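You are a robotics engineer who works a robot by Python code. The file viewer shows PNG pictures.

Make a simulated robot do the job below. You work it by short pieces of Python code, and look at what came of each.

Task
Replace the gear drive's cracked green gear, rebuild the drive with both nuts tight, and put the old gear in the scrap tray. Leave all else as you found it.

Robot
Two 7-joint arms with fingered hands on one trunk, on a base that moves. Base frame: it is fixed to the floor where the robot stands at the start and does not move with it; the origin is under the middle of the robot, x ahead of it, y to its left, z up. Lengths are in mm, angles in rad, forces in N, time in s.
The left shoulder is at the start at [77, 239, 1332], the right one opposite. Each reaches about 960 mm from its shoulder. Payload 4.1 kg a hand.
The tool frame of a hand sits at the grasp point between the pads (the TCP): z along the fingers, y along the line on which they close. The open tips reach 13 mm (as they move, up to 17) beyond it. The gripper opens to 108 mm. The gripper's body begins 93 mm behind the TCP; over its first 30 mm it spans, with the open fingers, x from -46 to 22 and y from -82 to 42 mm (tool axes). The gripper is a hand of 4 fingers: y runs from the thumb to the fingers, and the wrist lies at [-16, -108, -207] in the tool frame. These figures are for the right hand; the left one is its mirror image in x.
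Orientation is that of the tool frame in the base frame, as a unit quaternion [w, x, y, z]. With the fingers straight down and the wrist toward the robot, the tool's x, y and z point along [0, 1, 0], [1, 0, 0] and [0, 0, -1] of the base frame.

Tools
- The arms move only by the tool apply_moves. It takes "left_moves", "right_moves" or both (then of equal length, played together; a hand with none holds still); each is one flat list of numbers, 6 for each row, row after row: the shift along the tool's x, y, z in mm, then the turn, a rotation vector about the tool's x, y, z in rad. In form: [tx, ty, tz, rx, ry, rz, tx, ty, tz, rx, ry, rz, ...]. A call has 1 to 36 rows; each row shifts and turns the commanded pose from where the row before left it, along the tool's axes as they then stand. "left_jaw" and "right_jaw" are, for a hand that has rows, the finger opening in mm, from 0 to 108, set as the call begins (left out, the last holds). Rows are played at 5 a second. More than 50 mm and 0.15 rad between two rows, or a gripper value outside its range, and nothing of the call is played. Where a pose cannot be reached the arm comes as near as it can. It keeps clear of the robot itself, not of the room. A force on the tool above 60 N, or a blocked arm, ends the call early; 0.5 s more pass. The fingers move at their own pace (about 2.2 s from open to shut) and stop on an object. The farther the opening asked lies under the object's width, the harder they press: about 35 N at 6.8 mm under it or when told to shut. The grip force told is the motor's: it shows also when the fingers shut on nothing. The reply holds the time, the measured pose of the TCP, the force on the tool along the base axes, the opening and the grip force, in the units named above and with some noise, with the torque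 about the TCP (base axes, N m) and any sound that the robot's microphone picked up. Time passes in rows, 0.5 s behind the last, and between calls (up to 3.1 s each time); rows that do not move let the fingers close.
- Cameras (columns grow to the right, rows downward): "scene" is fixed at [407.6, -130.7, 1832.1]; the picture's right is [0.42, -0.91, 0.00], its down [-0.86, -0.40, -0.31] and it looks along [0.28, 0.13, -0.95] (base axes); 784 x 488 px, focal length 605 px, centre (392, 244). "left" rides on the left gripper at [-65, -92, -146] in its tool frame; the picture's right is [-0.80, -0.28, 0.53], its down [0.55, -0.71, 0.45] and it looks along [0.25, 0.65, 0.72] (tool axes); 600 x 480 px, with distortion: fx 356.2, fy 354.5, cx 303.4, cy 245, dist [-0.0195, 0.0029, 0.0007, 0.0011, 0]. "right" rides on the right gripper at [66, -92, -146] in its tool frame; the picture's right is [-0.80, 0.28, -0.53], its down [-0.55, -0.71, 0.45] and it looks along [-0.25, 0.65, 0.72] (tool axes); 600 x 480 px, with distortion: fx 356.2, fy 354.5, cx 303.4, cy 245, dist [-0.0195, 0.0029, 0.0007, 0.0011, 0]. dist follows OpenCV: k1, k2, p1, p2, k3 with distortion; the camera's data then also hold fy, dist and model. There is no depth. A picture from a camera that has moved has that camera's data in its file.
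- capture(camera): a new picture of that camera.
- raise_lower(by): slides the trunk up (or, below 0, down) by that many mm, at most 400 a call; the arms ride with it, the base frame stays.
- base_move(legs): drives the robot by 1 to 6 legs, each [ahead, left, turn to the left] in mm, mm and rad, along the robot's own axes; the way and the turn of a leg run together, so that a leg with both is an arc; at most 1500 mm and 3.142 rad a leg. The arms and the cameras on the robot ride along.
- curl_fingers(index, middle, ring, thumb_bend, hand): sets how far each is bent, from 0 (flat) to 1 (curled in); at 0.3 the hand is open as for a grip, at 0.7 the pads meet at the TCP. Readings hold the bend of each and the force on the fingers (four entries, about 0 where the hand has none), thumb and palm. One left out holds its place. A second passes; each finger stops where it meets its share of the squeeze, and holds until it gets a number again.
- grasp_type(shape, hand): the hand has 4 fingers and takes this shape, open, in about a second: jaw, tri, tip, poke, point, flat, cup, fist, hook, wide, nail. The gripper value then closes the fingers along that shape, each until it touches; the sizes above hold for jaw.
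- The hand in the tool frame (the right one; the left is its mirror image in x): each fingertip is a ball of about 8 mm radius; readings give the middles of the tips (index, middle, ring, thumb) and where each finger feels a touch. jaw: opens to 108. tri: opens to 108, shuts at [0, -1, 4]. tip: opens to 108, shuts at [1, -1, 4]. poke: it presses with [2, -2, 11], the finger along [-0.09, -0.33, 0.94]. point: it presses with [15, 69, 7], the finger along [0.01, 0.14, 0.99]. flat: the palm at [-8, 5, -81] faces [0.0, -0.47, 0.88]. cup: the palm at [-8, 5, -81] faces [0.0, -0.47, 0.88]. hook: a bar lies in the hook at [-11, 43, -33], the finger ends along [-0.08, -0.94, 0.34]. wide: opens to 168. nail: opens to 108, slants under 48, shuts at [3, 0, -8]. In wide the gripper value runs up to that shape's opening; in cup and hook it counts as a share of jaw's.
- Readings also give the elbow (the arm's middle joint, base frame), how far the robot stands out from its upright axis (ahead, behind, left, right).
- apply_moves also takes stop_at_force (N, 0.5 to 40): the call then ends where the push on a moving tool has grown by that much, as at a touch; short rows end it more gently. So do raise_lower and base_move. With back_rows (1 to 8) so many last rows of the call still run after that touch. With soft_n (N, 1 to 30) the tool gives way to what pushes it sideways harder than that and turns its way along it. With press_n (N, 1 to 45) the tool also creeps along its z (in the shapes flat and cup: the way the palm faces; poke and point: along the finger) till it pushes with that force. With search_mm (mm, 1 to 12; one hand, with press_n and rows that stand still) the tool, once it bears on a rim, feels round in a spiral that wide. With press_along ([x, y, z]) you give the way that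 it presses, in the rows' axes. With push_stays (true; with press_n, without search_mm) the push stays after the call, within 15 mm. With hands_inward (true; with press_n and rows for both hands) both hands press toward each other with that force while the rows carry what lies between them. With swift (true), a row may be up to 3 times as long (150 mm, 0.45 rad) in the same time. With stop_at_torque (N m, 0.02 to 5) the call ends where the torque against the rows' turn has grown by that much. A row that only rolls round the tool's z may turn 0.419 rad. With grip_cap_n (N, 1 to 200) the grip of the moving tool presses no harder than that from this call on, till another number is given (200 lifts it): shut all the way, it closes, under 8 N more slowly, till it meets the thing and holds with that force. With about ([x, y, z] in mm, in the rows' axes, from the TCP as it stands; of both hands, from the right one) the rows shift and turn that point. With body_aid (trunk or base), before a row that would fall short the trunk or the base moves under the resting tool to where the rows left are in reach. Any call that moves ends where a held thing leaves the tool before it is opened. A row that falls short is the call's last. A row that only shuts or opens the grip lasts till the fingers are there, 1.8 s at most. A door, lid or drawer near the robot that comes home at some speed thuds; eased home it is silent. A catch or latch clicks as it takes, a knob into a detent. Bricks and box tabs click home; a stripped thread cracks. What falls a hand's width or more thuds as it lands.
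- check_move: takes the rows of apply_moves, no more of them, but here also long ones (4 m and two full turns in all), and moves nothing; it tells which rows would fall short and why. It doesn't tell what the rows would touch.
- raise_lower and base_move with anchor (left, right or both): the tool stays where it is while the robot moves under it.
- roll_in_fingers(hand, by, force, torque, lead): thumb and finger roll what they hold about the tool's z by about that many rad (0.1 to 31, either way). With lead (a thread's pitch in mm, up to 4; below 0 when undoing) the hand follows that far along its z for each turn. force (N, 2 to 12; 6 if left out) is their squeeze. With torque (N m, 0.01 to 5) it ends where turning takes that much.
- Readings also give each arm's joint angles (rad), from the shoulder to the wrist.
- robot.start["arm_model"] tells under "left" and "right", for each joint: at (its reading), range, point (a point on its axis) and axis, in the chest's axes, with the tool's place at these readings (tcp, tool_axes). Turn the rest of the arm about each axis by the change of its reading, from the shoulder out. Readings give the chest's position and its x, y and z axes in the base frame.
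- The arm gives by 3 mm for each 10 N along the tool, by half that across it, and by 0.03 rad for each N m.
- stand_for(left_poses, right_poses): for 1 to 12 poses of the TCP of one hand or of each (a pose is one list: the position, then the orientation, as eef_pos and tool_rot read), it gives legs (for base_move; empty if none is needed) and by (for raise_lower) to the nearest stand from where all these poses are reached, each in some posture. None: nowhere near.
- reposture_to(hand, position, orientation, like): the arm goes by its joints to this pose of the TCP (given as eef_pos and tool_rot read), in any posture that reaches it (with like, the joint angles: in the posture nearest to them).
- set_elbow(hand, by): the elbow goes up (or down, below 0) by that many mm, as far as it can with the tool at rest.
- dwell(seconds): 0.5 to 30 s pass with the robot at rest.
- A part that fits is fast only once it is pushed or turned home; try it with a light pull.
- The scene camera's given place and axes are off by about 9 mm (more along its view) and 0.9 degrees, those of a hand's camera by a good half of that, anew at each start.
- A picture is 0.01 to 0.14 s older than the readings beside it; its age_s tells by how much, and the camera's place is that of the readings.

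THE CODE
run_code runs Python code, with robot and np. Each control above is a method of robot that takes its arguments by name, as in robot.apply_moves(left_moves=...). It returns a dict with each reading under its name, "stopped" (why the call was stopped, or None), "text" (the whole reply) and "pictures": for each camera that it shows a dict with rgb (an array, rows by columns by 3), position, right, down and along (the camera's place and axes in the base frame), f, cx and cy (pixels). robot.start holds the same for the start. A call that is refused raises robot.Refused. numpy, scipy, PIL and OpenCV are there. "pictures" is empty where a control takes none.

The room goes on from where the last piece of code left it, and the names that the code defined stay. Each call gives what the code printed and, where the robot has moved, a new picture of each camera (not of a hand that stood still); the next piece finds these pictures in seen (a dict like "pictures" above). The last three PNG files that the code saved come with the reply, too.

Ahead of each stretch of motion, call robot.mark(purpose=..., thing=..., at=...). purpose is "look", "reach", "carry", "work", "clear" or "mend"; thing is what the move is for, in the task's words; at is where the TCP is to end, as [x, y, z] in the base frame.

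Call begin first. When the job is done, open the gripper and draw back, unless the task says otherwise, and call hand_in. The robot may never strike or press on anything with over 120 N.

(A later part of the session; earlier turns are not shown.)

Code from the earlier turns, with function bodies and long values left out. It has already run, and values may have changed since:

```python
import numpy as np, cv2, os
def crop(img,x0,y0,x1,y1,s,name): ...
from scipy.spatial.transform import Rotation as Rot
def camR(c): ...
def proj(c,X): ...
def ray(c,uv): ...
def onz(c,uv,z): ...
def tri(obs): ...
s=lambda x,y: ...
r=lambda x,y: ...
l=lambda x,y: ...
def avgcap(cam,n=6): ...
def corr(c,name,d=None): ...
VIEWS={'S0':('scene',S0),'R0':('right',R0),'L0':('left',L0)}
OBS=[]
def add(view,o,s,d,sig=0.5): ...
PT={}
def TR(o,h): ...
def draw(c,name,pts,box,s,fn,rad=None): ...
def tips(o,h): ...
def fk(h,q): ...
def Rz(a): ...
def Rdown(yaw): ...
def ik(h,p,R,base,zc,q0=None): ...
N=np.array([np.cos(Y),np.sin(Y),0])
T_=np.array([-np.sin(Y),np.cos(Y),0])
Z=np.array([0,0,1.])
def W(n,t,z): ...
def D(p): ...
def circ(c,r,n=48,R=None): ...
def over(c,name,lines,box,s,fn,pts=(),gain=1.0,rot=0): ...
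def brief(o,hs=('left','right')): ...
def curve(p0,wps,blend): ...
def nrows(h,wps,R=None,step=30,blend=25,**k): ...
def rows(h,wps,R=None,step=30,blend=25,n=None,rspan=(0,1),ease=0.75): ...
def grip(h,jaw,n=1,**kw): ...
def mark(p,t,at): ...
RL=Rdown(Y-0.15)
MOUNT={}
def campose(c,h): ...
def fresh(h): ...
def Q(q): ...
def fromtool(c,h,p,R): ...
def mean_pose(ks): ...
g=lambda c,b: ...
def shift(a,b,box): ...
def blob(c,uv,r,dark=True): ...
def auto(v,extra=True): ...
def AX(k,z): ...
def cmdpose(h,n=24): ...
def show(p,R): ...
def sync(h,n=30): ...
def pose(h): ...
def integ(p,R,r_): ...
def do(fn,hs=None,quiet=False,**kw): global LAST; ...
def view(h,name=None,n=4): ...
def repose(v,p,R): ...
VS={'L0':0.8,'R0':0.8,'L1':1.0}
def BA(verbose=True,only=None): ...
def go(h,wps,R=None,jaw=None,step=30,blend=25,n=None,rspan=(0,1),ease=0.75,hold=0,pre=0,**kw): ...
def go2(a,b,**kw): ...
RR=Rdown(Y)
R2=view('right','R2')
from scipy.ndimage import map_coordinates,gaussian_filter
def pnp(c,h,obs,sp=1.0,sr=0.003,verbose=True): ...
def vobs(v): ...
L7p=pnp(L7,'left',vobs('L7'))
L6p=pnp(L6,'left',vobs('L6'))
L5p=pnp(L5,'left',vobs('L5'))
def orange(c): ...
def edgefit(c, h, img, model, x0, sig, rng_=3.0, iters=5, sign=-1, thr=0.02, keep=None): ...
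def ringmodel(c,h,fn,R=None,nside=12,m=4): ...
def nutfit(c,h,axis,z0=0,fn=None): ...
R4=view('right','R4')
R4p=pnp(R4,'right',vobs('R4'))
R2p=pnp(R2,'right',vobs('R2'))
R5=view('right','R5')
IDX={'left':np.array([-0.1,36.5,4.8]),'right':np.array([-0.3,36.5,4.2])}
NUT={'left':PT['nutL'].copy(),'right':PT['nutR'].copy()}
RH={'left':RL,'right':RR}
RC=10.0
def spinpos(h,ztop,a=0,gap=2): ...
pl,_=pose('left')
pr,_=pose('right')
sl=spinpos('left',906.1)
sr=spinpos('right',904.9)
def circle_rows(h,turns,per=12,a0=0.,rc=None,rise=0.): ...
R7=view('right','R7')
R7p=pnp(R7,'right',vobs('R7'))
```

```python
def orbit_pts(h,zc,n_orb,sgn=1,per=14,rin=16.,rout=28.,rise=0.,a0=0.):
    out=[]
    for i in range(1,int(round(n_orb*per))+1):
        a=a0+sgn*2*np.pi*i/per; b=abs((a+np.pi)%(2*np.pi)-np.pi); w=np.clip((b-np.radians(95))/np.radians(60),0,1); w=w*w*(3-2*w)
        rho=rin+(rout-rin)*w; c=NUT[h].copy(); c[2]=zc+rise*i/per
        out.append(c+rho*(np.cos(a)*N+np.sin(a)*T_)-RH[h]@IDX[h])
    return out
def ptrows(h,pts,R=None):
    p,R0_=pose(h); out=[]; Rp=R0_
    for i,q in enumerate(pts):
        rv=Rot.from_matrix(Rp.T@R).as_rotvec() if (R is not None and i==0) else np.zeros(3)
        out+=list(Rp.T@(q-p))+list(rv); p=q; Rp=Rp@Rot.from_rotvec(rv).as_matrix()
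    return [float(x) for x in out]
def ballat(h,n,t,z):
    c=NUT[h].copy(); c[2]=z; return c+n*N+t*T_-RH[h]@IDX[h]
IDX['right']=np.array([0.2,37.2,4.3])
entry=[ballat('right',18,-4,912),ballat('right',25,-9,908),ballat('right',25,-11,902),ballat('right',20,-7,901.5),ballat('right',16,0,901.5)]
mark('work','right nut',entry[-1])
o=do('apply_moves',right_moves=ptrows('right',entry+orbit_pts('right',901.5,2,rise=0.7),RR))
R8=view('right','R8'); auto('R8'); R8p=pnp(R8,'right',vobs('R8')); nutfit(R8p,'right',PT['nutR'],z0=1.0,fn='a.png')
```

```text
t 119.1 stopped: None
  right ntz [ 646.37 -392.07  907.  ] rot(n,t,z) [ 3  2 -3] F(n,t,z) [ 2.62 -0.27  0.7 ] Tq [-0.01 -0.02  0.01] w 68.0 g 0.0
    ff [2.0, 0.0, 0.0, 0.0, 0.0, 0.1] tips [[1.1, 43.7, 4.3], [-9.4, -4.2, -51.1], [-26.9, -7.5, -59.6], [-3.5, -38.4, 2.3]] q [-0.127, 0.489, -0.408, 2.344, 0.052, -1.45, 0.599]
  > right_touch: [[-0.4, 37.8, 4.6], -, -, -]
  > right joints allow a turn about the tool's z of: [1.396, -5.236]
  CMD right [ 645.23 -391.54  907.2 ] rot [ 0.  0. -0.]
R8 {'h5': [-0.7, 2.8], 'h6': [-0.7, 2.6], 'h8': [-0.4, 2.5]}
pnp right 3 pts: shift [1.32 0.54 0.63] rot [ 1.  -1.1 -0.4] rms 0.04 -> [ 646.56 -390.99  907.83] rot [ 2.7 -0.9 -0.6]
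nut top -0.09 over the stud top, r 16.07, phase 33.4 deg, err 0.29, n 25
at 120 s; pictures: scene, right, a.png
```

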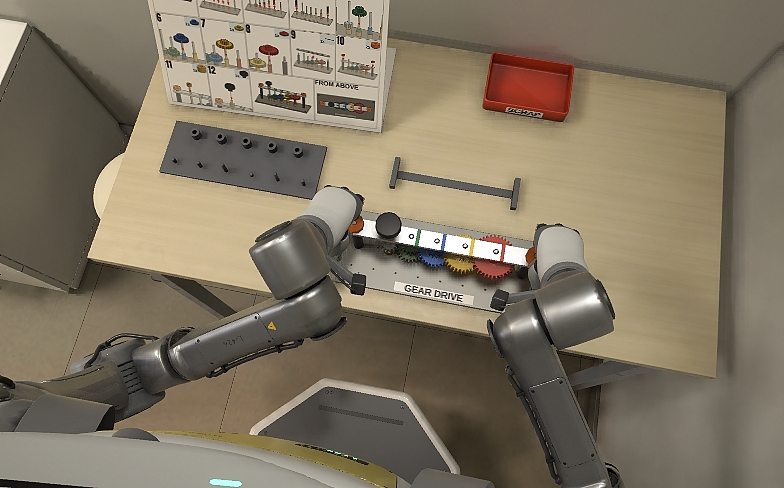

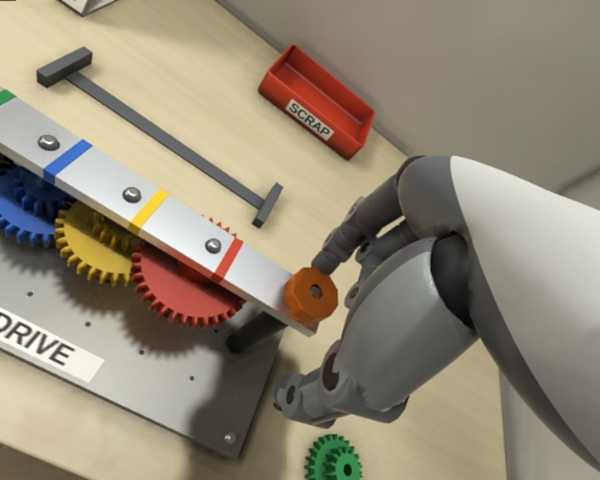

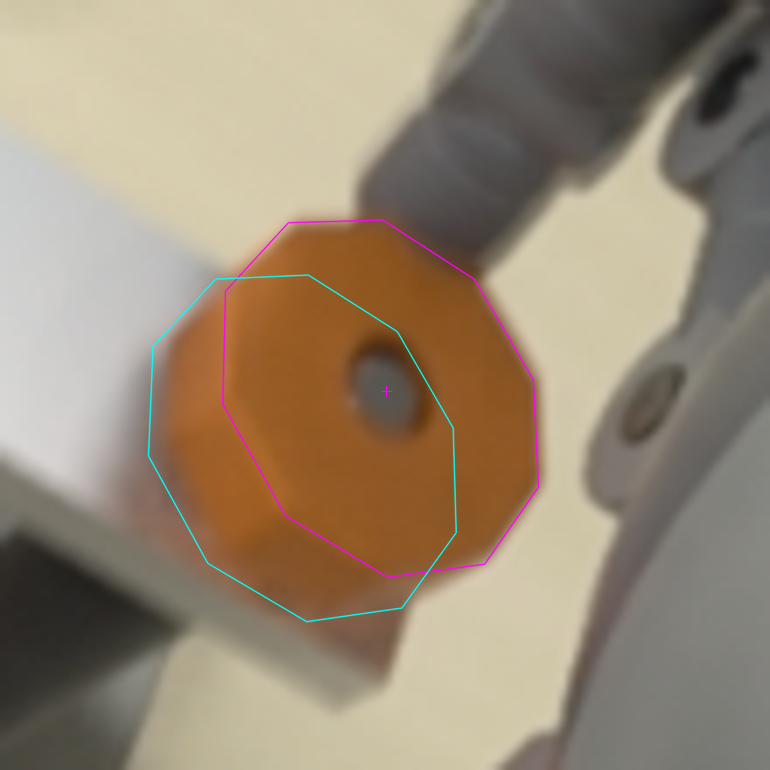

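```python
def nutfit(c,h,axis,z0=0,fn=None,quiet=False):
    cc=corr(c,h); up=proj(cc,axis+5*Z)[0]-proj(cc,axis)[0]; up/=np.linalg.norm(up)
    best=None
    for dz in(-1.5,0,1.5):
      for ph in np.arange(0,0.62,0.105):
        md=ringmodel(c,h,lambda x:(axis+x[0]*Z,15.5,x[1]),nside=10,m=5)
        x,tg,e=edgefit(c,h,orange(c),md,[z0+dz,ph],np.array([5,1.]),keep=lambda u,nr:nr@up>0.05,iters=3)
        if len(tg)>12 and(best is None or e<best[2]): best=(x,tg,e)
    x,tg,e=best; print(h,'nut top %.2f over the stud top, phase %.1f deg, err %.2f, n %d'%(x[0],np.degrees(x[1])%36,e,len(tg)))
    if fn:
        a=x[1]+np.arange(11)*np.pi/5; u=proj(cc,axis)[0].astype(int); V=np.c_[15.5*np.cos(a),15.5*np.sin(a),0*a]
        over(c,h,[axis+x[0]*Z+V,axis+(x[0]-12)*Z+V],(u[0]-55,u[1]-55,u[0]+55,u[1]+55),6,fn,gain=1.4,pts=[axis])
    return x
add('R6',(0,0),1,{}); VS['R7']=VS['R8']=1.0
sd=BA()
for v in('R4','R6','R7','R8'):
    c=pnp(VIEWS[v][1],'right',vobs(v)); nutfit(c,'right',PT['nutR'],z0=0.5,fn='a.png' if v=='R8' else None)
```

```text
S0 rms 0.32 [('pBR', [-0.9, -1.3])] 
R0 rms 0.31 [] [ 0.1  1.  -0.1  1.9  0.8 -0.5]
L0 rms 0.37 [('knob', [-1.5, 0.2])] [-0.5 -0.6  0.3  1.4 -1.5  0.3]
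R1 rms 0.24 [] [ 0.   0.1  0.5 -0.7  1.5 -0.4]
L1 rms 0.39 [('pBR', [-1.4, 0.0])] [ 0.6 -0.1 -0.8  0.8  0.5 -0.5]
L2 rms 0.24 [] [-0.  -0.  -0.1 -0.1 -0.6  1.3]
L3 rms 0.12 [] [-0.1 -0.  -0.   0.3 -0.   0.4]
L4 rms 0.07 [] [-0.   0.1  0.  -0.   0.2  0.8]
L5 rms 0.19 [] [ 0.   0.   0.3 -0.1 -0.9 -1.8]
R2 rms 0.27 [] [ 0.1 -0.1 -0.1 -0.6  0.6  0.3]
L6 rms 0.19 [] [-0.1 -0.2  0.  -0.1 -0.6 -0.6]
R3 rms 0.04 [] [-1.  -0.  -0.2 -0.1 -0.5  0.3]
L7 rms 0.89 [('pFR', [3.4, -1.5]), ('pBR', [1.7, 0.5])] [-0.2  0.7 -0.3 -0.8  2.3  0.6]
R4 rms 0.05 [] [-0.5 -0.2 -0.2 -0.  -0.3  0.3]
R5 rms 12.63 [('pFR', [-83.7, -3.5])] [ 0.1  0.  -0.8 -1.1 -1.8  0.1]
R6 rms 0.12 [] [-0.6  0.1 -0.6 -0.5 -1.4  0.3]
L8 rms 0.10 [] [ 0.3  0.3 -0.1 -0.8  0.3 -0.4]
R7 rms 0.07 [] [ 0.3 -0.4 -0.5  0.3 -0.  -0.2]
R8 rms 0.05 [] [ 0.4 -1.5  0.4  0.8  0.3  0.3]
scene [2.11 3.55 5.53] [-0.31 -1.   -0.53] sd [2.87 2.83 2.17] [0.15 0.16 0.12]
left [-0.19 -3.01  4.89] [ 0.31 -0.29  0.03] sd [0.64 0.58 1.19] [0.11 0.12 0.1 ]
right [-0.73 -2.49 -8.46] [-0.   -0.21  0.41] sd [0.67 0.63 1.24] [0.11 0.11 0.1 ]
nutL [666.83 -97.21 905.28] [0.89 0.69 1.16]
knob [ 666.15 -153.04  931.26] [1.09 0.68 1.65]
grn [ 666.45 -191.14  890.72] [0.9  0.55 1.17]
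blu [ 666.58 -233.38  890.72] [0.93 0.52 1.17]
yel [ 666.66 -279.52  890.78] [0.96 0.51 1.17]
red [ 666.56 -329.71  890.8 ] [1.   0.53 1.17]
nutR [ 666.44 -391.41  905.26] [1.02 0.55 1.15]
new [ 614.14 -508.07  805.76] [1.87 0.95 2.49]
h1 [627.2  -92.15 789.88] [0.89 0.71 1.31]
h8 [ 626.81 -371.65  789.92] [1.   0.57 1.3 ]
pnp right 3 pts: shift [-0.14  0.59 -0.07] rot [ 0.7  0.1 -0.5] rms 0.04 -> [ 665.94 -389.69  902.24] rot [ 0.9  1.1 -2.7]
right nut top -0.47 over the stud top, phase 14.3 deg, err 0.05, n 25
pnp right 2 pts: shift [-0.95  0.77  0.12] rot [ 1.   1.  -0.1] rms 0.07 -> [ 638.98 -390.26  919.22] rot [ 2.2  3.4 -0.9]
right nut top -0.74 over the stud top, phase 12.4 deg, err 0.15, n 17
pnp right 4 pts: shift [0.18 0.05 0.7 ] rot [ 0.3 -0.1  0.8] rms 0.06 -> [ 639.76 -390.73  915.6 ] rot [ 3.2  2.4 -1.8]
right nut top -0.34 over the stud top, phase 20.3 deg, err 0.09, n 18
pnp right 3 pts: shift [1.53 0.33 0.58] rot [ 0.7 -1.3 -0.1] rms 0.05 -> [ 646.77 -391.21  907.78] rot [ 2.5 -1.  -0.3]
right nut top 0.82 over the stud top, phase 34.5 deg, err 0.15, n 25
at 120 s; pictures: a.png
```

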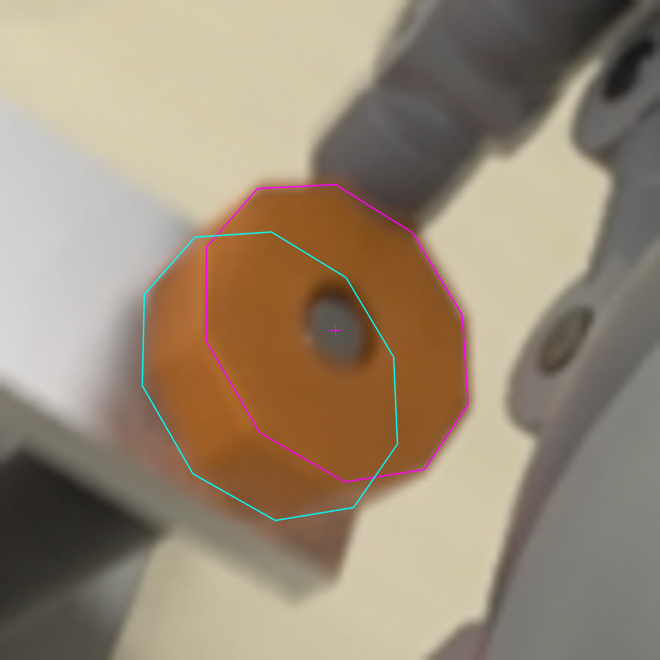

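```python
OBS[:]=[q for q in OBS if not(q[0]=='R5' and q[1]=='pFR')]; add('R5',(0,0),2.5,dict(pBR=(503,54)),0.8)
for k in('pFR','pBR'): PT.pop(k)
sd=BA(False)
TOP={'left':0.6,'right':0.85}
def zb(h): return PT['nutL' if h=='left' else 'nutR'][2]+TOP[h]-4.0
def meas(h,fn=None,exp=0):
    v='tmp'; c=view(h,v); auto(v); ob=vobs(v); OBS[:]=[q for q in OBS if q[0]!=v]; VIEWS.pop(v)
    c=pnp(c,h,ob); x=nutfit(c,h,PT['nutL' if h=='left' else 'nutR'],z0=TOP[h]+exp,fn=fn); TOP[h]=x[0]; return c
def auto(v,extra=True,tol=5,quiet=True):
    nm,c=VIEWS[v]; cc=corr(c,nm); got={}
    for k in ['h%d'%i for i in range(1,9)]:
        u=proj(cc,PT[k])[0]; dist=(PT[k]-cc['position'])@cc['along']
        for du in((0,0),(2,0),(-2,0),(0,2),(0,-2)):
            b=blob(c,u+du,int(max(4,round(4.5*cc['f']/dist))))
            if b is not None and np.linalg.norm(b-u)<tol: got[k]=b; break
    if len(got)>2:
        e={k:got[k]-proj(cc,PT[k])[0] for k in got}; m=np.median(list(e.values()),0); got={k:got[k] for k in got if np.linalg.norm(e[k]-m)<1.8}
    add(v,(0,0),1,got,0.3)
    if not quiet: print(v,{k:(b-proj(cc,PT[k])[0]).round(1).tolist() for k,b in got.items()})
zl=zb('left')
entry=[ballat('left',14,-2,916),ballat('left',21,-6,914),ballat('left',26,-10,908),ballat('left',25,-11,zl+.5),ballat('left',19,-7,zl),ballat('left',14,0,zl)]
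mark('work','both nuts',entry[-1])
o=do('apply_moves',left_moves=ptrows('left',entry+orbit_pts('left',zl,2,per=15,rin=14,rise=0.7)),right_moves=ptrows('right',orbit_pts('right',zb('right'),3,per=12,rin=14,rout=29,rise=0.7)))
cl=meas('left','a.png',1.3); cr=meas('right','b.png',2)
```

```text
nutL [666.78 -97.22 905.22] [0.89 0.69 1.16]
knob [ 666.06 -153.2   931.22] [1.09 0.68 1.65]
grn [ 666.46 -191.3   890.7 ] [0.9  0.55 1.16]
blu [ 666.57 -233.41  890.7 ] [0.92 0.52 1.16]
yel [ 666.65 -279.52  890.77] [0.95 0.51 1.17]
red [ 666.6  -329.65  890.78] [1.   0.53 1.17]
nutR [ 666.54 -391.36  905.19] [1.02 0.55 1.15]
new [ 614.53 -508.24  805.32] [1.88 0.95 2.49]
h1 [627.29 -91.95 789.49] [0.88 0.71 1.31]
h8 [ 626.98 -371.69  789.58] [1.   0.57 1.3 ]
t 128.2 stopped: None
  left ntz [645.   -92.79 906.1 ] rot(n,t,z) [   2    1 -152] F(n,t,z) [ 5.11 -1.03 -0.8 ] Tq [-0.01  0.02 -0.03] w 70.7 g 0.1
    ff [4.2, 0.0, 0.0, 0.1, 0.1, 0.0] tips [[2.8, 45.3, 3.9], [10.6, -3.8, -51.9], [26.2, -8.3, -60.0], [4.0, -39.4, 2.6]] q [0.175, 0.244, -0.953, 2.166, -0.216, -1.634, 0.843]
  right ntz [ 645.23 -392.08  909.2 ] rot(n,t,z) [-3  0 -2] F(n,t,z) [ 2.15 -0.46  0.9 ] Tq [-0.03 -0.04  0.01] w 70.2 g 0.0
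    ff [2.2, 0.1, 0.1, 0.0, 0.0, 0.0] tips [[2.0, 44.4, 4.0], [-9.4, -4.2, -51.1], [-26.9, -7.5, -59.6], [-3.5, -38.4, 2.3]] q [-0.127, 0.501, -0.417, 2.356, 0.049, -1.456, 0.611]
  > left_touch: [[2.0, 39.2, 4.0], -, -, -]
  > right_touch: [[0.6, 37.8, 3.7], -, -, -]
  > left joints allow a turn about the tool's z of: [5.76, -0.873]
  > right joints allow a turn about the tool's z of: [1.396, -5.236]
  CMD left [644.46 -91.76 908.02] rot [   0.   -0. -150.]
  CMD right [ 643.23 -391.54  908.44] rot [ 0.  0. -0.]
pnp left 3 pts: shift [ 2.37 -1.   -0.34] rot [-0.4 -1.6  1. ] rms 0.10 -> [646.82 -92.76 907.68] rot [   0.1   -2.3 -148.1]
left nut top 2.44 over the stud top, phase 32.7 deg, err 0.20, n 24
Traceback (most recent call last):
  File "code37", line 9, in meas
    c=pnp(c,h,ob); x=nutfit(c,h,PT['nutL' if h=='left' else 'nutR'],z0=TOP[h]+exp,fn=fn); TOP[h]=x[0]; return c
  File "code31", line 11, in pnp
    s_=least_squares(f,np.zeros(6),x_scale=[1,1,1,.003,.003,.003],loss='soft_l1',f_scale=2); c2=mk(s_.x)
  File "code31", line 10, in <lambda>
    f=lambda x:np.r_[((proj(corr(mk(x),h),X)-U)/S_).ravel(),x[:3]/sp,x[3:]/sr]
                       ~~~~^^^^^^^^^^^^^^^^^
  File "code3", line 9, in proj
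    X=np.atleast_2d(np.array(X,float)); q=(X-c['position'])@camR(c)
                                           ~^~~~~~~~~~~~~~
ValueError: operands could not be broadcast together with shapes (1,0) (3,)
at 130 s; pictures: scene, left, a.png
```

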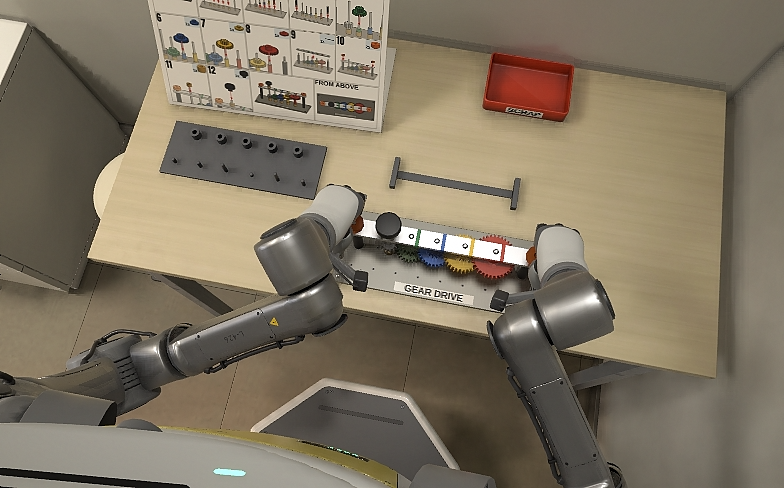

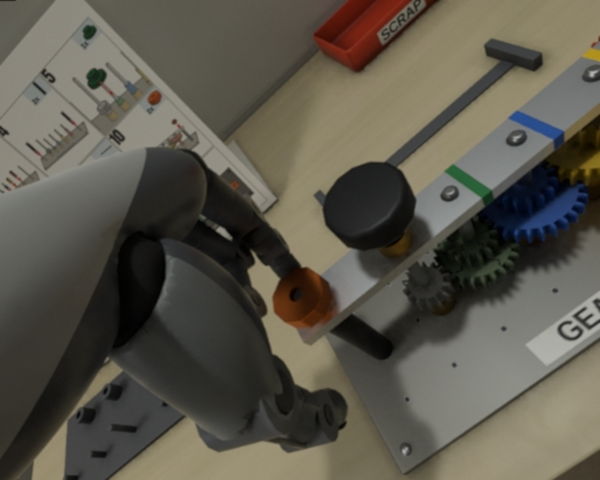

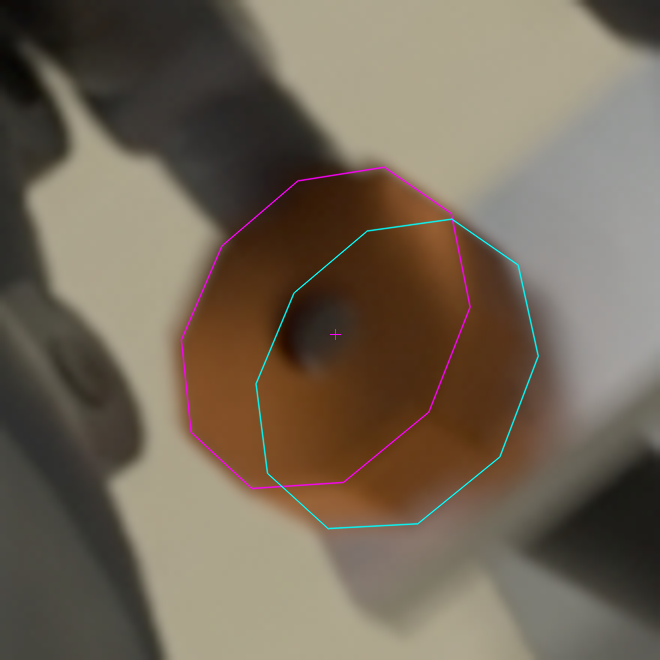

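```python
def auto(v,tol=9,quiet=True):
    nm,c=VIEWS[v]; cc=corr(c,nm); G=cv2.cvtColor(c['rgb'],cv2.COLOR_RGB2GRAY).astype(float)
    dog=(gaussian_filter(G,4.0)-gaussian_filter(G,1.2))/(gaussian_filter(G,4.0)+10)
    ks=[k for k in ['h%d'%i for i in range(1,9)] if (lambda u:6<u[0]<594 and 6<u[1]<474)(proj(cc,PT[k])[0])]
    got={}
    if ks:
        U=proj(cc,[PT[k] for k in ks]); best=None
        for dx in np.arange(-tol,tol+.1,.5):
            for dy in np.arange(-tol,tol+.1,.5):
                s_=np.clip(map_coordinates(dog,[U[:,1]+dy-.5,U[:,0]+dx-.5],order=1,mode='nearest'),0,0.2).sum()
                if best is None or s_>best[0]: best=(s_,np.array([dx,dy]))
        for k,u in zip(ks,U):
            dist=(PT[k]-cc['position'])@cc['along']
            for r_ in(int(max(4,round(4.5*cc['f']/dist))),4):
                b=blob(c,u+best[1],r_)
                if b is not None and np.linalg.norm(b-u-best[1])<1.8: got[k]=b; break
    add(v,(0,0),1,got,0.3)
    if not quiet: print(v,{k:(b-proj(cc,PT[k])[0]).round(1).tolist() for k,b in got.items()})
def loc(h,name=None,extra=(),sp=1.2):
    v=name or 'tmp'; c=view(h,v); auto(v); ob=vobs(v)+list(extra)
    if name is None: OBS[:]=[q for q in OBS if q[0]!=v]; VIEWS.pop(v)
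    if not ob: print('no landmarks'); return c
    return pnp(c,h,ob,sp=sp)
def meas(h,fn=None,exp=0):
    c=loc(h); x=nutfit(c,h,PT['nutL' if h=='left' else 'nutR'],z0=TOP[h]+exp,fn=fn); TOP[h]=x[0]; return c
cl=meas('left','a.png',0); cr=meas('right','b.png',2.5)
```

```text
pnp left 3 pts: shift [ 3.96 -1.2  -0.66] rot [-0.6 -1.6  1.1] rms 0.10 -> [648.42 -92.96 907.36] rot [  -0.1   -3.2 -147.8]
left nut top 2.59 over the stud top, phase 30.8 deg, err 0.19, n 25
pnp right 3 pts: shift [ 3.33 -0.38  1.25] rot [ 1.  -1.4 -2. ] rms 0.10 -> [ 646.57 -391.92  909.68] rot [ 0.6 -1.8 -1.5]
right nut top 2.94 over the stud top, phase 30.4 deg, err 0.57, n 25
at 130 s; pictures: a.png, b.png
```

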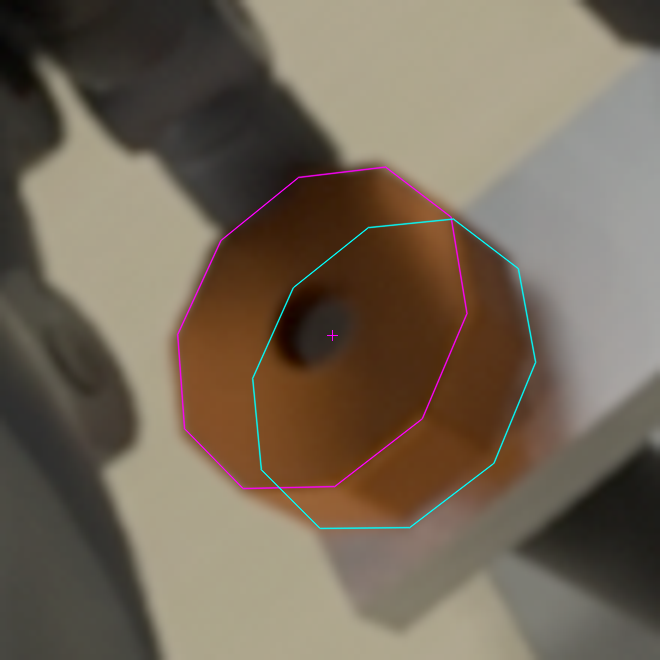

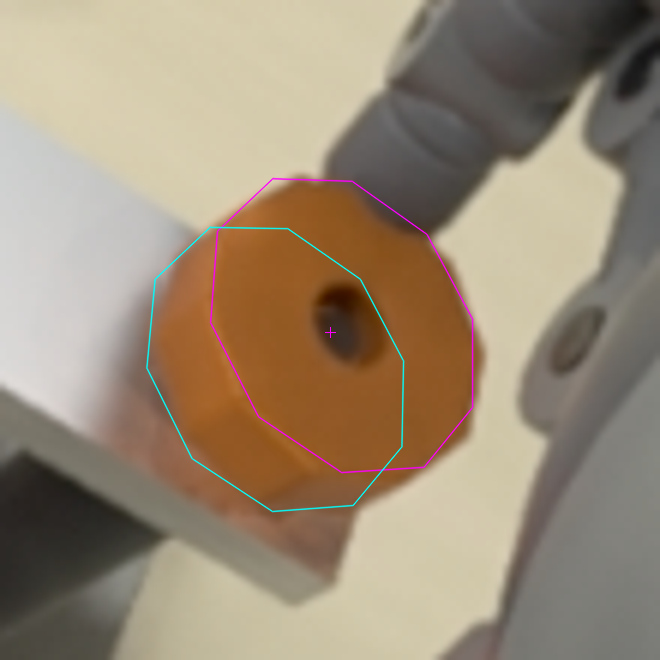

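```python
o=do('dwell',seconds=0.5)
print(o['robot x, y, heading'],o['chest position'],o['chest axes'])
for h in('left','right'): print(h,show(*cmdpose(h)))
for h,c in(('left',cl),('right',cr)): print(h,'camera reported TCP',D(c['rep']-c['tR']@MOUNT[h][0]))
pp=[PT[k] for k in PT]
over(cl,'left',[],(270,20,600,480),2.5,'a.png',gain=1.4,pts=pp)
over(cr,'right',[],(0,20,370,480),2.5,'b.png',gain=1.1,pts=pp)
```

```text
t 130.8 stopped: None
  left ntz [649.07 -93.04 907.  ] rot(n,t,z) [  -2   -1 -147] F(n,t,z) [14.93 -2.58 -1.3 ] Tq [ 0.01 -0.02  0.01] w 65.7 g 0.1
    ff [14.6, 0.0, 0.0, 0.0, 0.1, 0.0] tips [[0.0, 39.9, 3.7], [10.6, -3.8, -51.9], [26.2, -8.3, -60.0], [4.0, -39.4, 2.6]] q [0.176, 0.243, -0.953, 2.166, -0.222, -1.634, 0.845]
  right ntz [ 647.62 -391.26  909.5 ] rot(n,t,z) [ 1 -2  1] F(n,t,z) [13.88  2.45 -0.8 ] Tq [ 0.   -0.03  0.04] w 64.9 g 0.3
    ff [14.1, 0.0, 0.1, 0.1, 0.0, 0.0] tips [[0.2, 40.2, 3.4], [-9.4, -4.2, -51.1], [-26.9, -7.5, -59.6], [-3.5, -38.4, 2.3]] q [-0.127, 0.503, -0.417, 2.358, 0.047, -1.452, 0.609]
  > left_mean force: [13.92, 1.52, -1.55]
  > left_touch: [[0.9, 34.0, 3.9], -, -, -]
  > right_mean force: [11.86, 3.93, -0.38]
  > right_touch: [[-0.2, 35.2, 4.9], -, -, -]
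  CMD left [644.46 -91.76 908.02] rot [   0.   -0. -150.]
  CMD right [ 643.23 -391.54  908.44] rot [ 0.  0. -0.]
[223.3, -69.7, 0.263] [232.4, -70.6, 1332.0] [[0.9657, 0.2597, -0.006], [-0.2597, 0.9657, 0.001], [0.006, 0.0006, 1.0]]
left [644.37 -92.28 906.43] rot [  -0.4   -0.9 -151.3]
right [ 643.21 -392.9   909.07] rot [-1.1  0.5 -0.6]
left camera reported TCP [649.63 -93.8  909.21]
right camera reported TCP [ 646.96 -392.28  907.93]
at 131 s; pictures: scene, a.png, b.png
```

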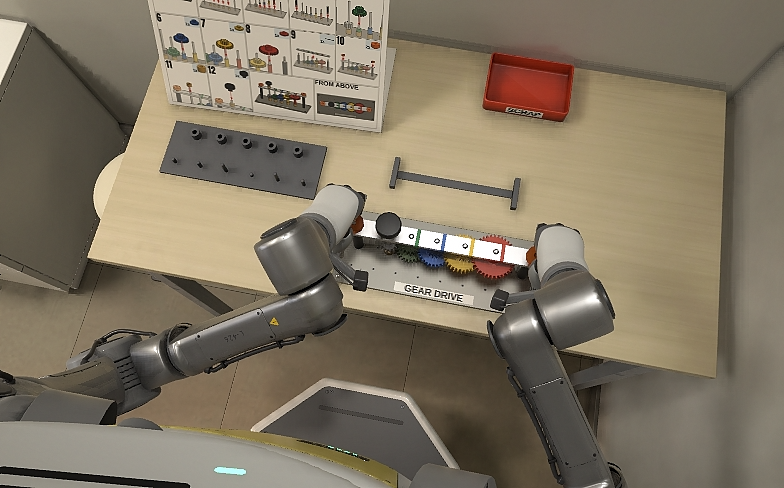

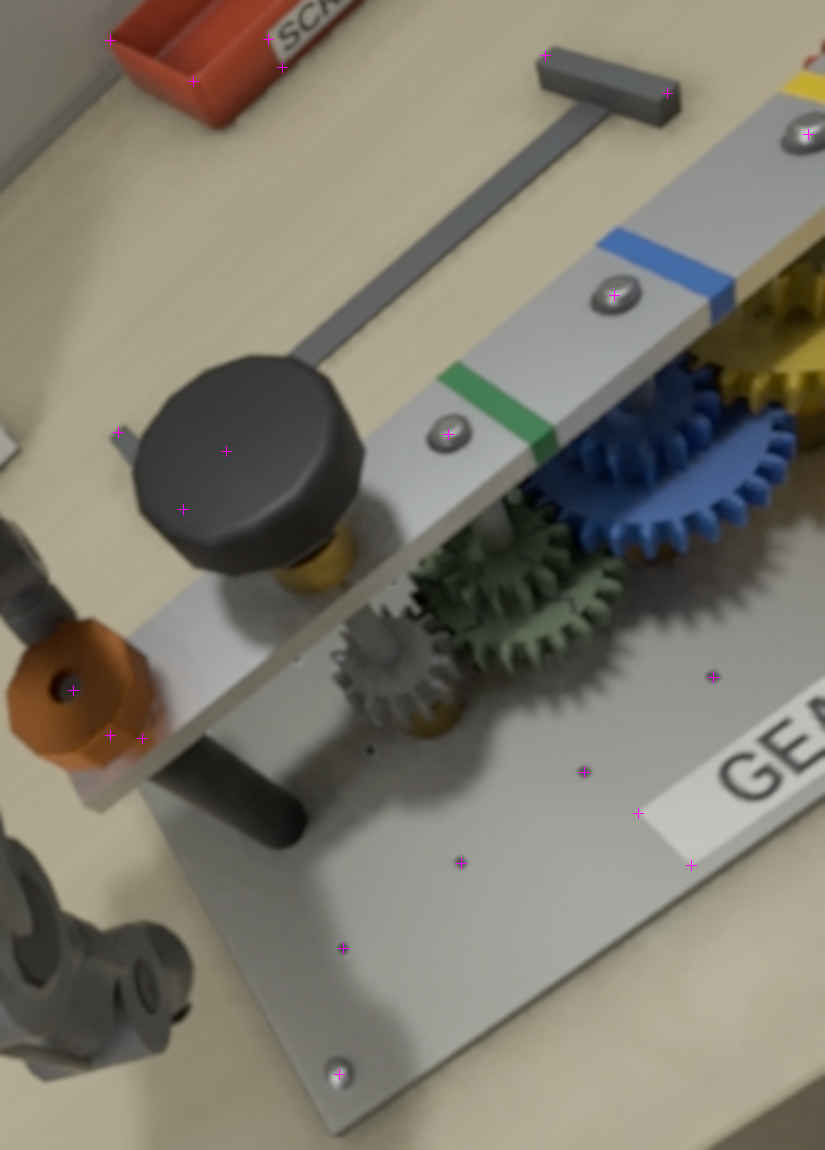

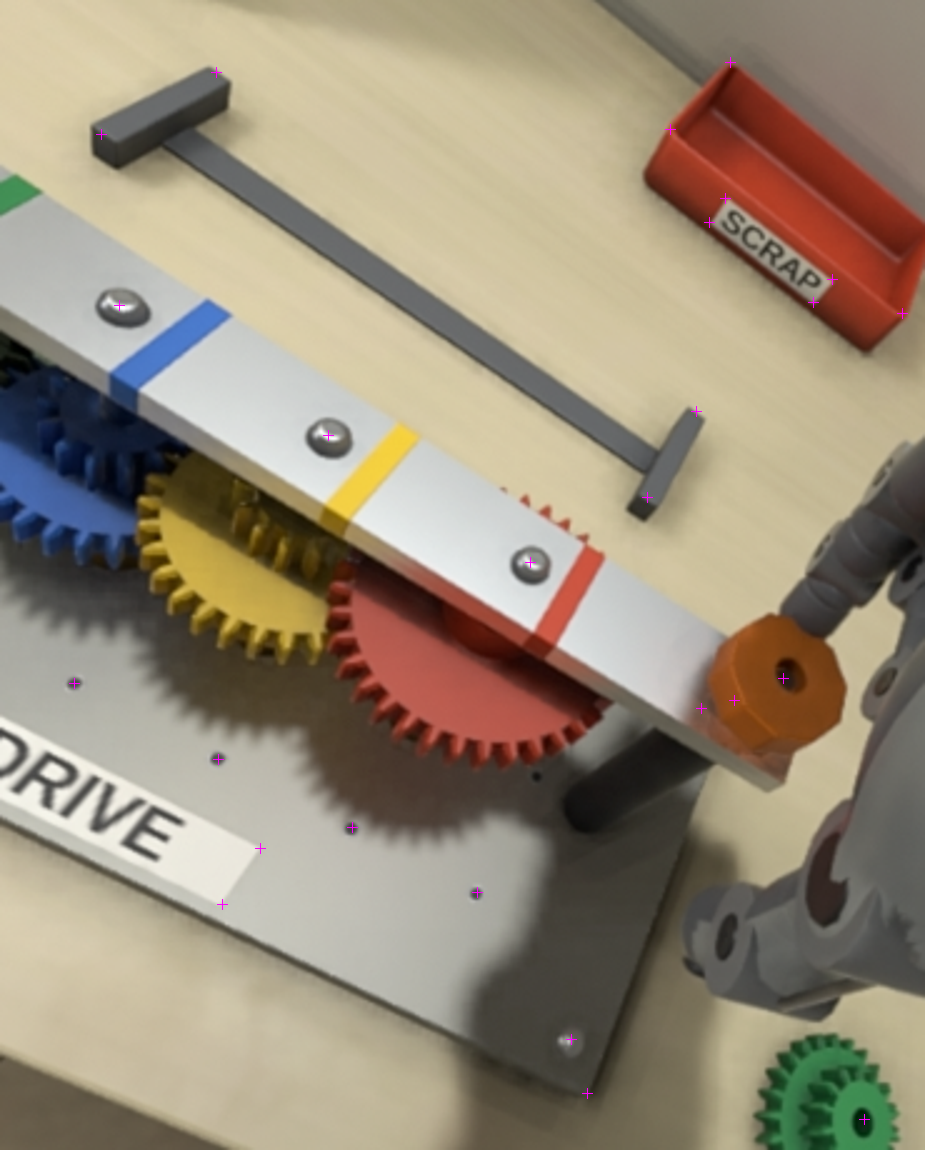

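```python
TOP['right']=3.4
mark('work','both nuts',ballat('left',-28,0,zb('left')+2.3))
o=do('apply_moves',left_moves=ptrows('left',orbit_pts('left',zb('left'),2.5,rin=15,rise=0.9)),right_moves=ptrows('right',orbit_pts('right',zb('right'),2.5,rin=15,rise=0.9)))
```

```text
t 138.6 stopped: None
  left ntz [601.46 -92.83 912.  ] rot(n,t,z) [   0    0 -149] F(n,t,z) [ 0.05 -0.22 -0.6 ] Tq [ 0.01 -0.02 -0.01] w 61.5 g 0.1
    ff [0.1, 0.1, 0.0, 0.1, 0.0, 0.1] tips [[-0.1, 37.1, 5.3], [10.6, -3.8, -51.9], [26.2, -8.3, -60.0], [4.2, -37.3, 2.5]] q [0.094, 0.239, -1.014, 2.244, -0.305, -1.676, 0.84]
  right ntz [ 601.3  -392.43  912.9 ] rot(n,t,z) [-3  0  0] F(n,t,z) [ 0.21 -0.37  0.  ] Tq [-0.02  0.01  0.01] w 61.7 g 0.0
    ff [0.0, 0.0, 0.1, 0.0, 0.1, 0.0] tips [[0.0, 37.1, 4.1], [-9.4, -4.2, -51.1], [-26.9, -7.5, -59.6], [-3.5, -38.4, 2.3]] q [-0.225, 0.536, -0.45, 2.449, 0.0, -1.449, 0.639]
  > left joints allow a turn about the tool's z of: [5.934, -0.873]
  > right joints allow a turn about the tool's z of: [1.396, -5.411]
  CMD left [602.46 -91.76 910.87] rot [   0.   -0. -150.]
  CMD right [ 601.23 -391.54  911.14] rot [ 0.  0. -0.]
at 139 s; pictures: scene, right, left
```

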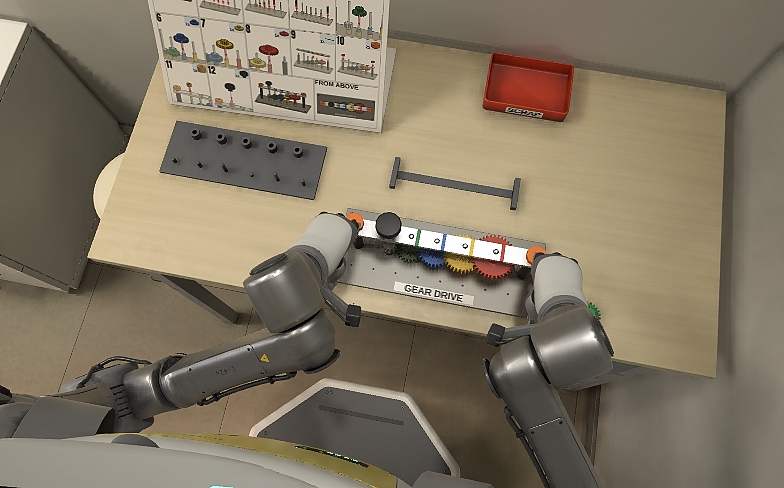

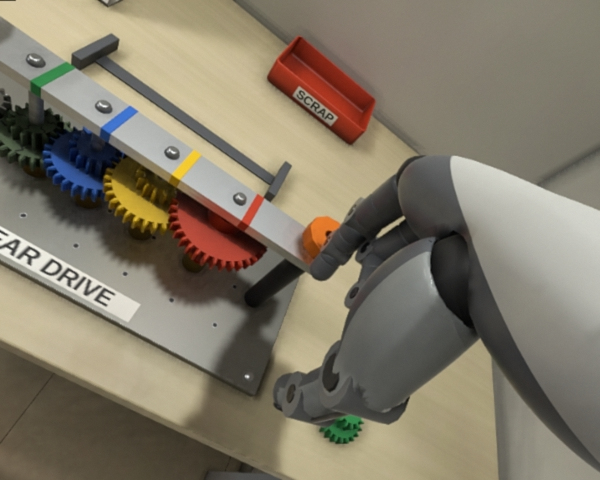

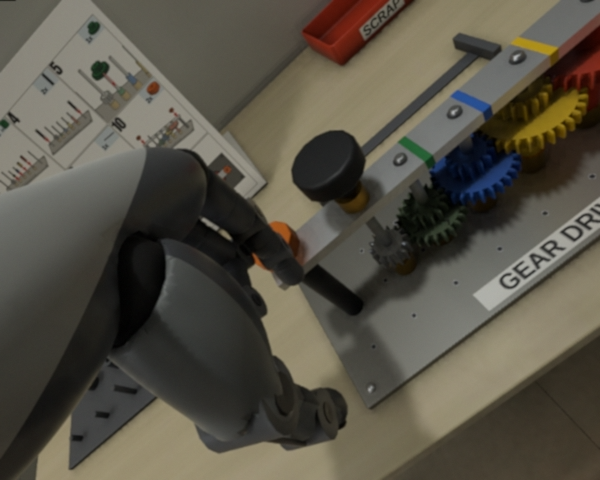

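```python
cl=meas('left','a.png',2.3); cr=meas('right','b.png',2.3)
```

```text
pnp left 5 pts: shift [-0.42 -1.35  0.44] rot [-1.5  0.2  0.2] rms 0.04 -> [602.04 -93.11 911.31] rot [  -1.5   -0.1 -148.7]
left nut top 4.75 over the stud top, phase 7.4 deg, err 0.14, n 13
pnp right 4 pts: shift [ 0.2  -1.15  2.39] rot [ 0.3 -0.4  0.8] rms 0.09 -> [ 601.43 -392.69  913.52] rot [-0.5 -0.1  0.3]
right nut top 4.57 over the stud top, phase 8.1 deg, err 0.19, n 13
at 139 s; pictures: a.png, b.png
```

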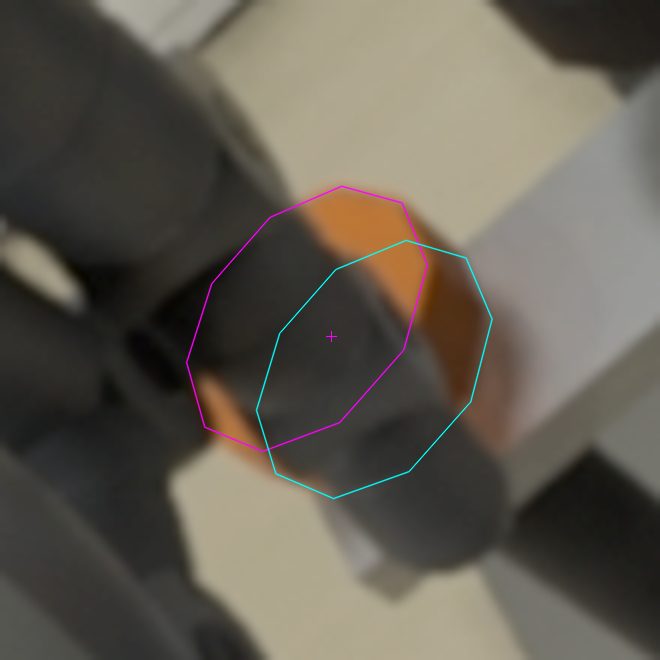

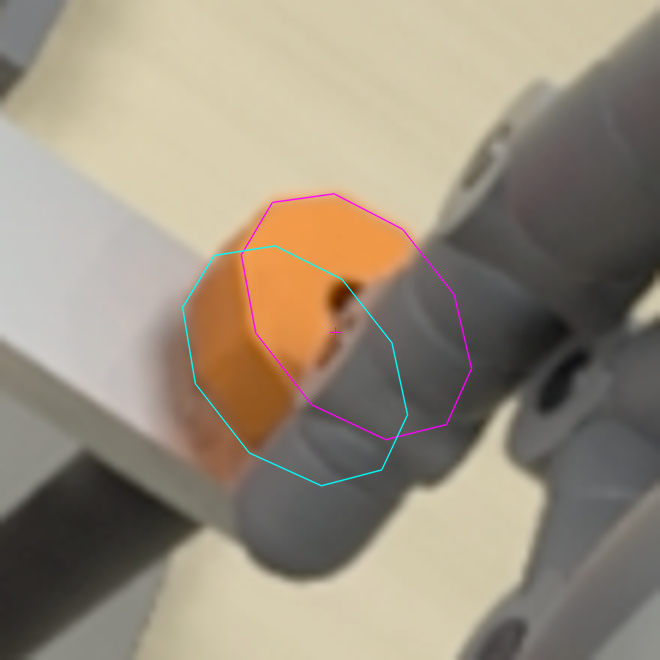

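```python
def batch(h,n_orb,sgn,rise,dz=0,per=14,a0=np.pi,exit_far=True):
    z=zb(h)+dz; pts=orbit_pts(h,z,n_orb,sgn=sgn,per=per,rin=15,rise=rise,a0=a0)
    if exit_far:
        z2=z+rise*n_orb; pts[-1]=ballat(h,21,0,z2); pts.append(ballat(h,27,sgn*2,z2))
    return pts
bl=batch('left',1.5,1,0.9,-0.5); br=batch('right',1.5,1,0.9,-2.0)
mark('work','both nuts',br[-1])
o=do('apply_moves',left_moves=ptrows('left',bl),right_moves=ptrows('right',br))
```

```text
t 143.5 stopped: None
  left ntz [656.62 -88.3  912.2 ] rot(n,t,z) [   0    0 -149] F(n,t,z) [0.24 0.14 0.1 ] Tq [0.01 0.02 0.01] w 63.6 g 0.1
    ff [0.0, 0.0, 0.0, 0.0, 0.0, 0.0] tips [[1.1, 38.7, 3.9], [10.6, -3.8, -51.9], [26.2, -8.3, -60.0], [4.0, -38.8, 3.2]] q [0.19, 0.234, -0.916, 2.157, -0.192, -1.639, 0.819]
  right ntz [ 656.13 -389.16  912.8 ] rot(n,t,z) [-3  0  0] F(n,t,z) [-0.15 -0.17  0.1 ] Tq [-0.04  0.    0.  ] w 61.9 g 0.0
    ff [0.1, 0.1, 0.1, 0.0, 0.0, 0.0] tips [[0.1, 37.1, 5.0], [-9.4, -4.2, -51.1], [-26.9, -7.5, -59.6], [-3.5, -38.4, 2.3]] q [-0.084, 0.529, -0.436, 2.337, 0.07, -1.463, 0.646]
  > left joints allow a turn about the tool's z of: [5.76, -0.873]
  > right joints allow a turn about the tool's z of: [1.396, -5.236]
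  CMD left [657.46 -89.76 911.62] rot [   0.   -0. -150.]
  CMD right [ 656.23 -389.54  909.4 ] rot [ 0.  0. -0.]
at 143 s; pictures: scene, right, left
```

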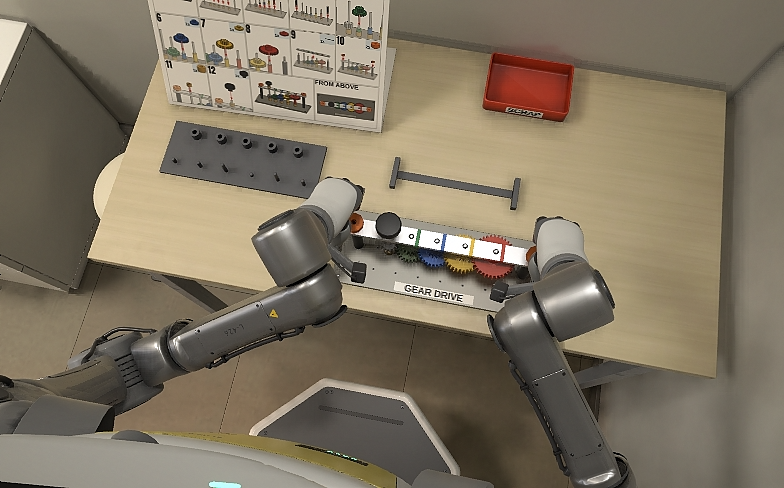

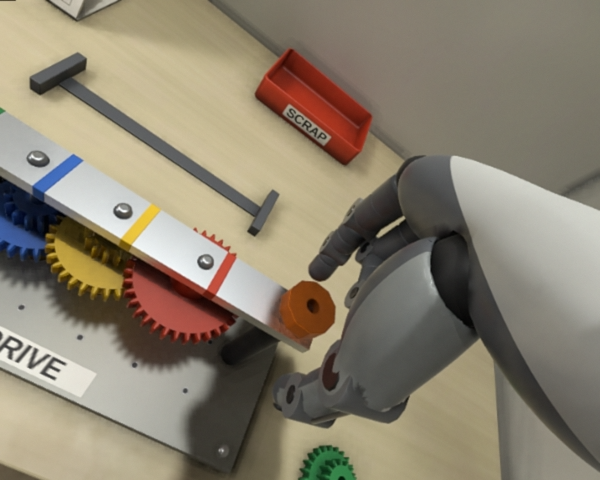

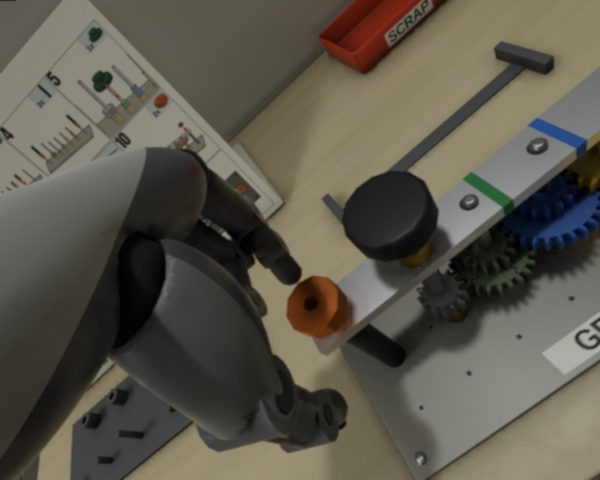

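```python
cl=meas('left','a.png',0.7); cr=meas('right','b.png',0.7)
```

```text
pnp left 4 pts: shift [-0.35  0.6   0.51] rot [0.  0.4 0.4] rms 0.04 -> [657.11 -89.16 912.13] rot [   0.7    0.6 -149. ]
left nut top 4.43 over the stud top, phase 14.8 deg, err 0.23, n 25
pnp right 3 pts: shift [ 0.14 -0.59  2.02] rot [0.  0.2 0.2] rms 0.19 -> [ 656.37 -390.13  911.43] rot [-0.9  0.8 -0.2]
right nut top 3.51 over the stud top, phase 27.2 deg, err 0.34, n 25
at 143 s; pictures: a.png, b.png
```

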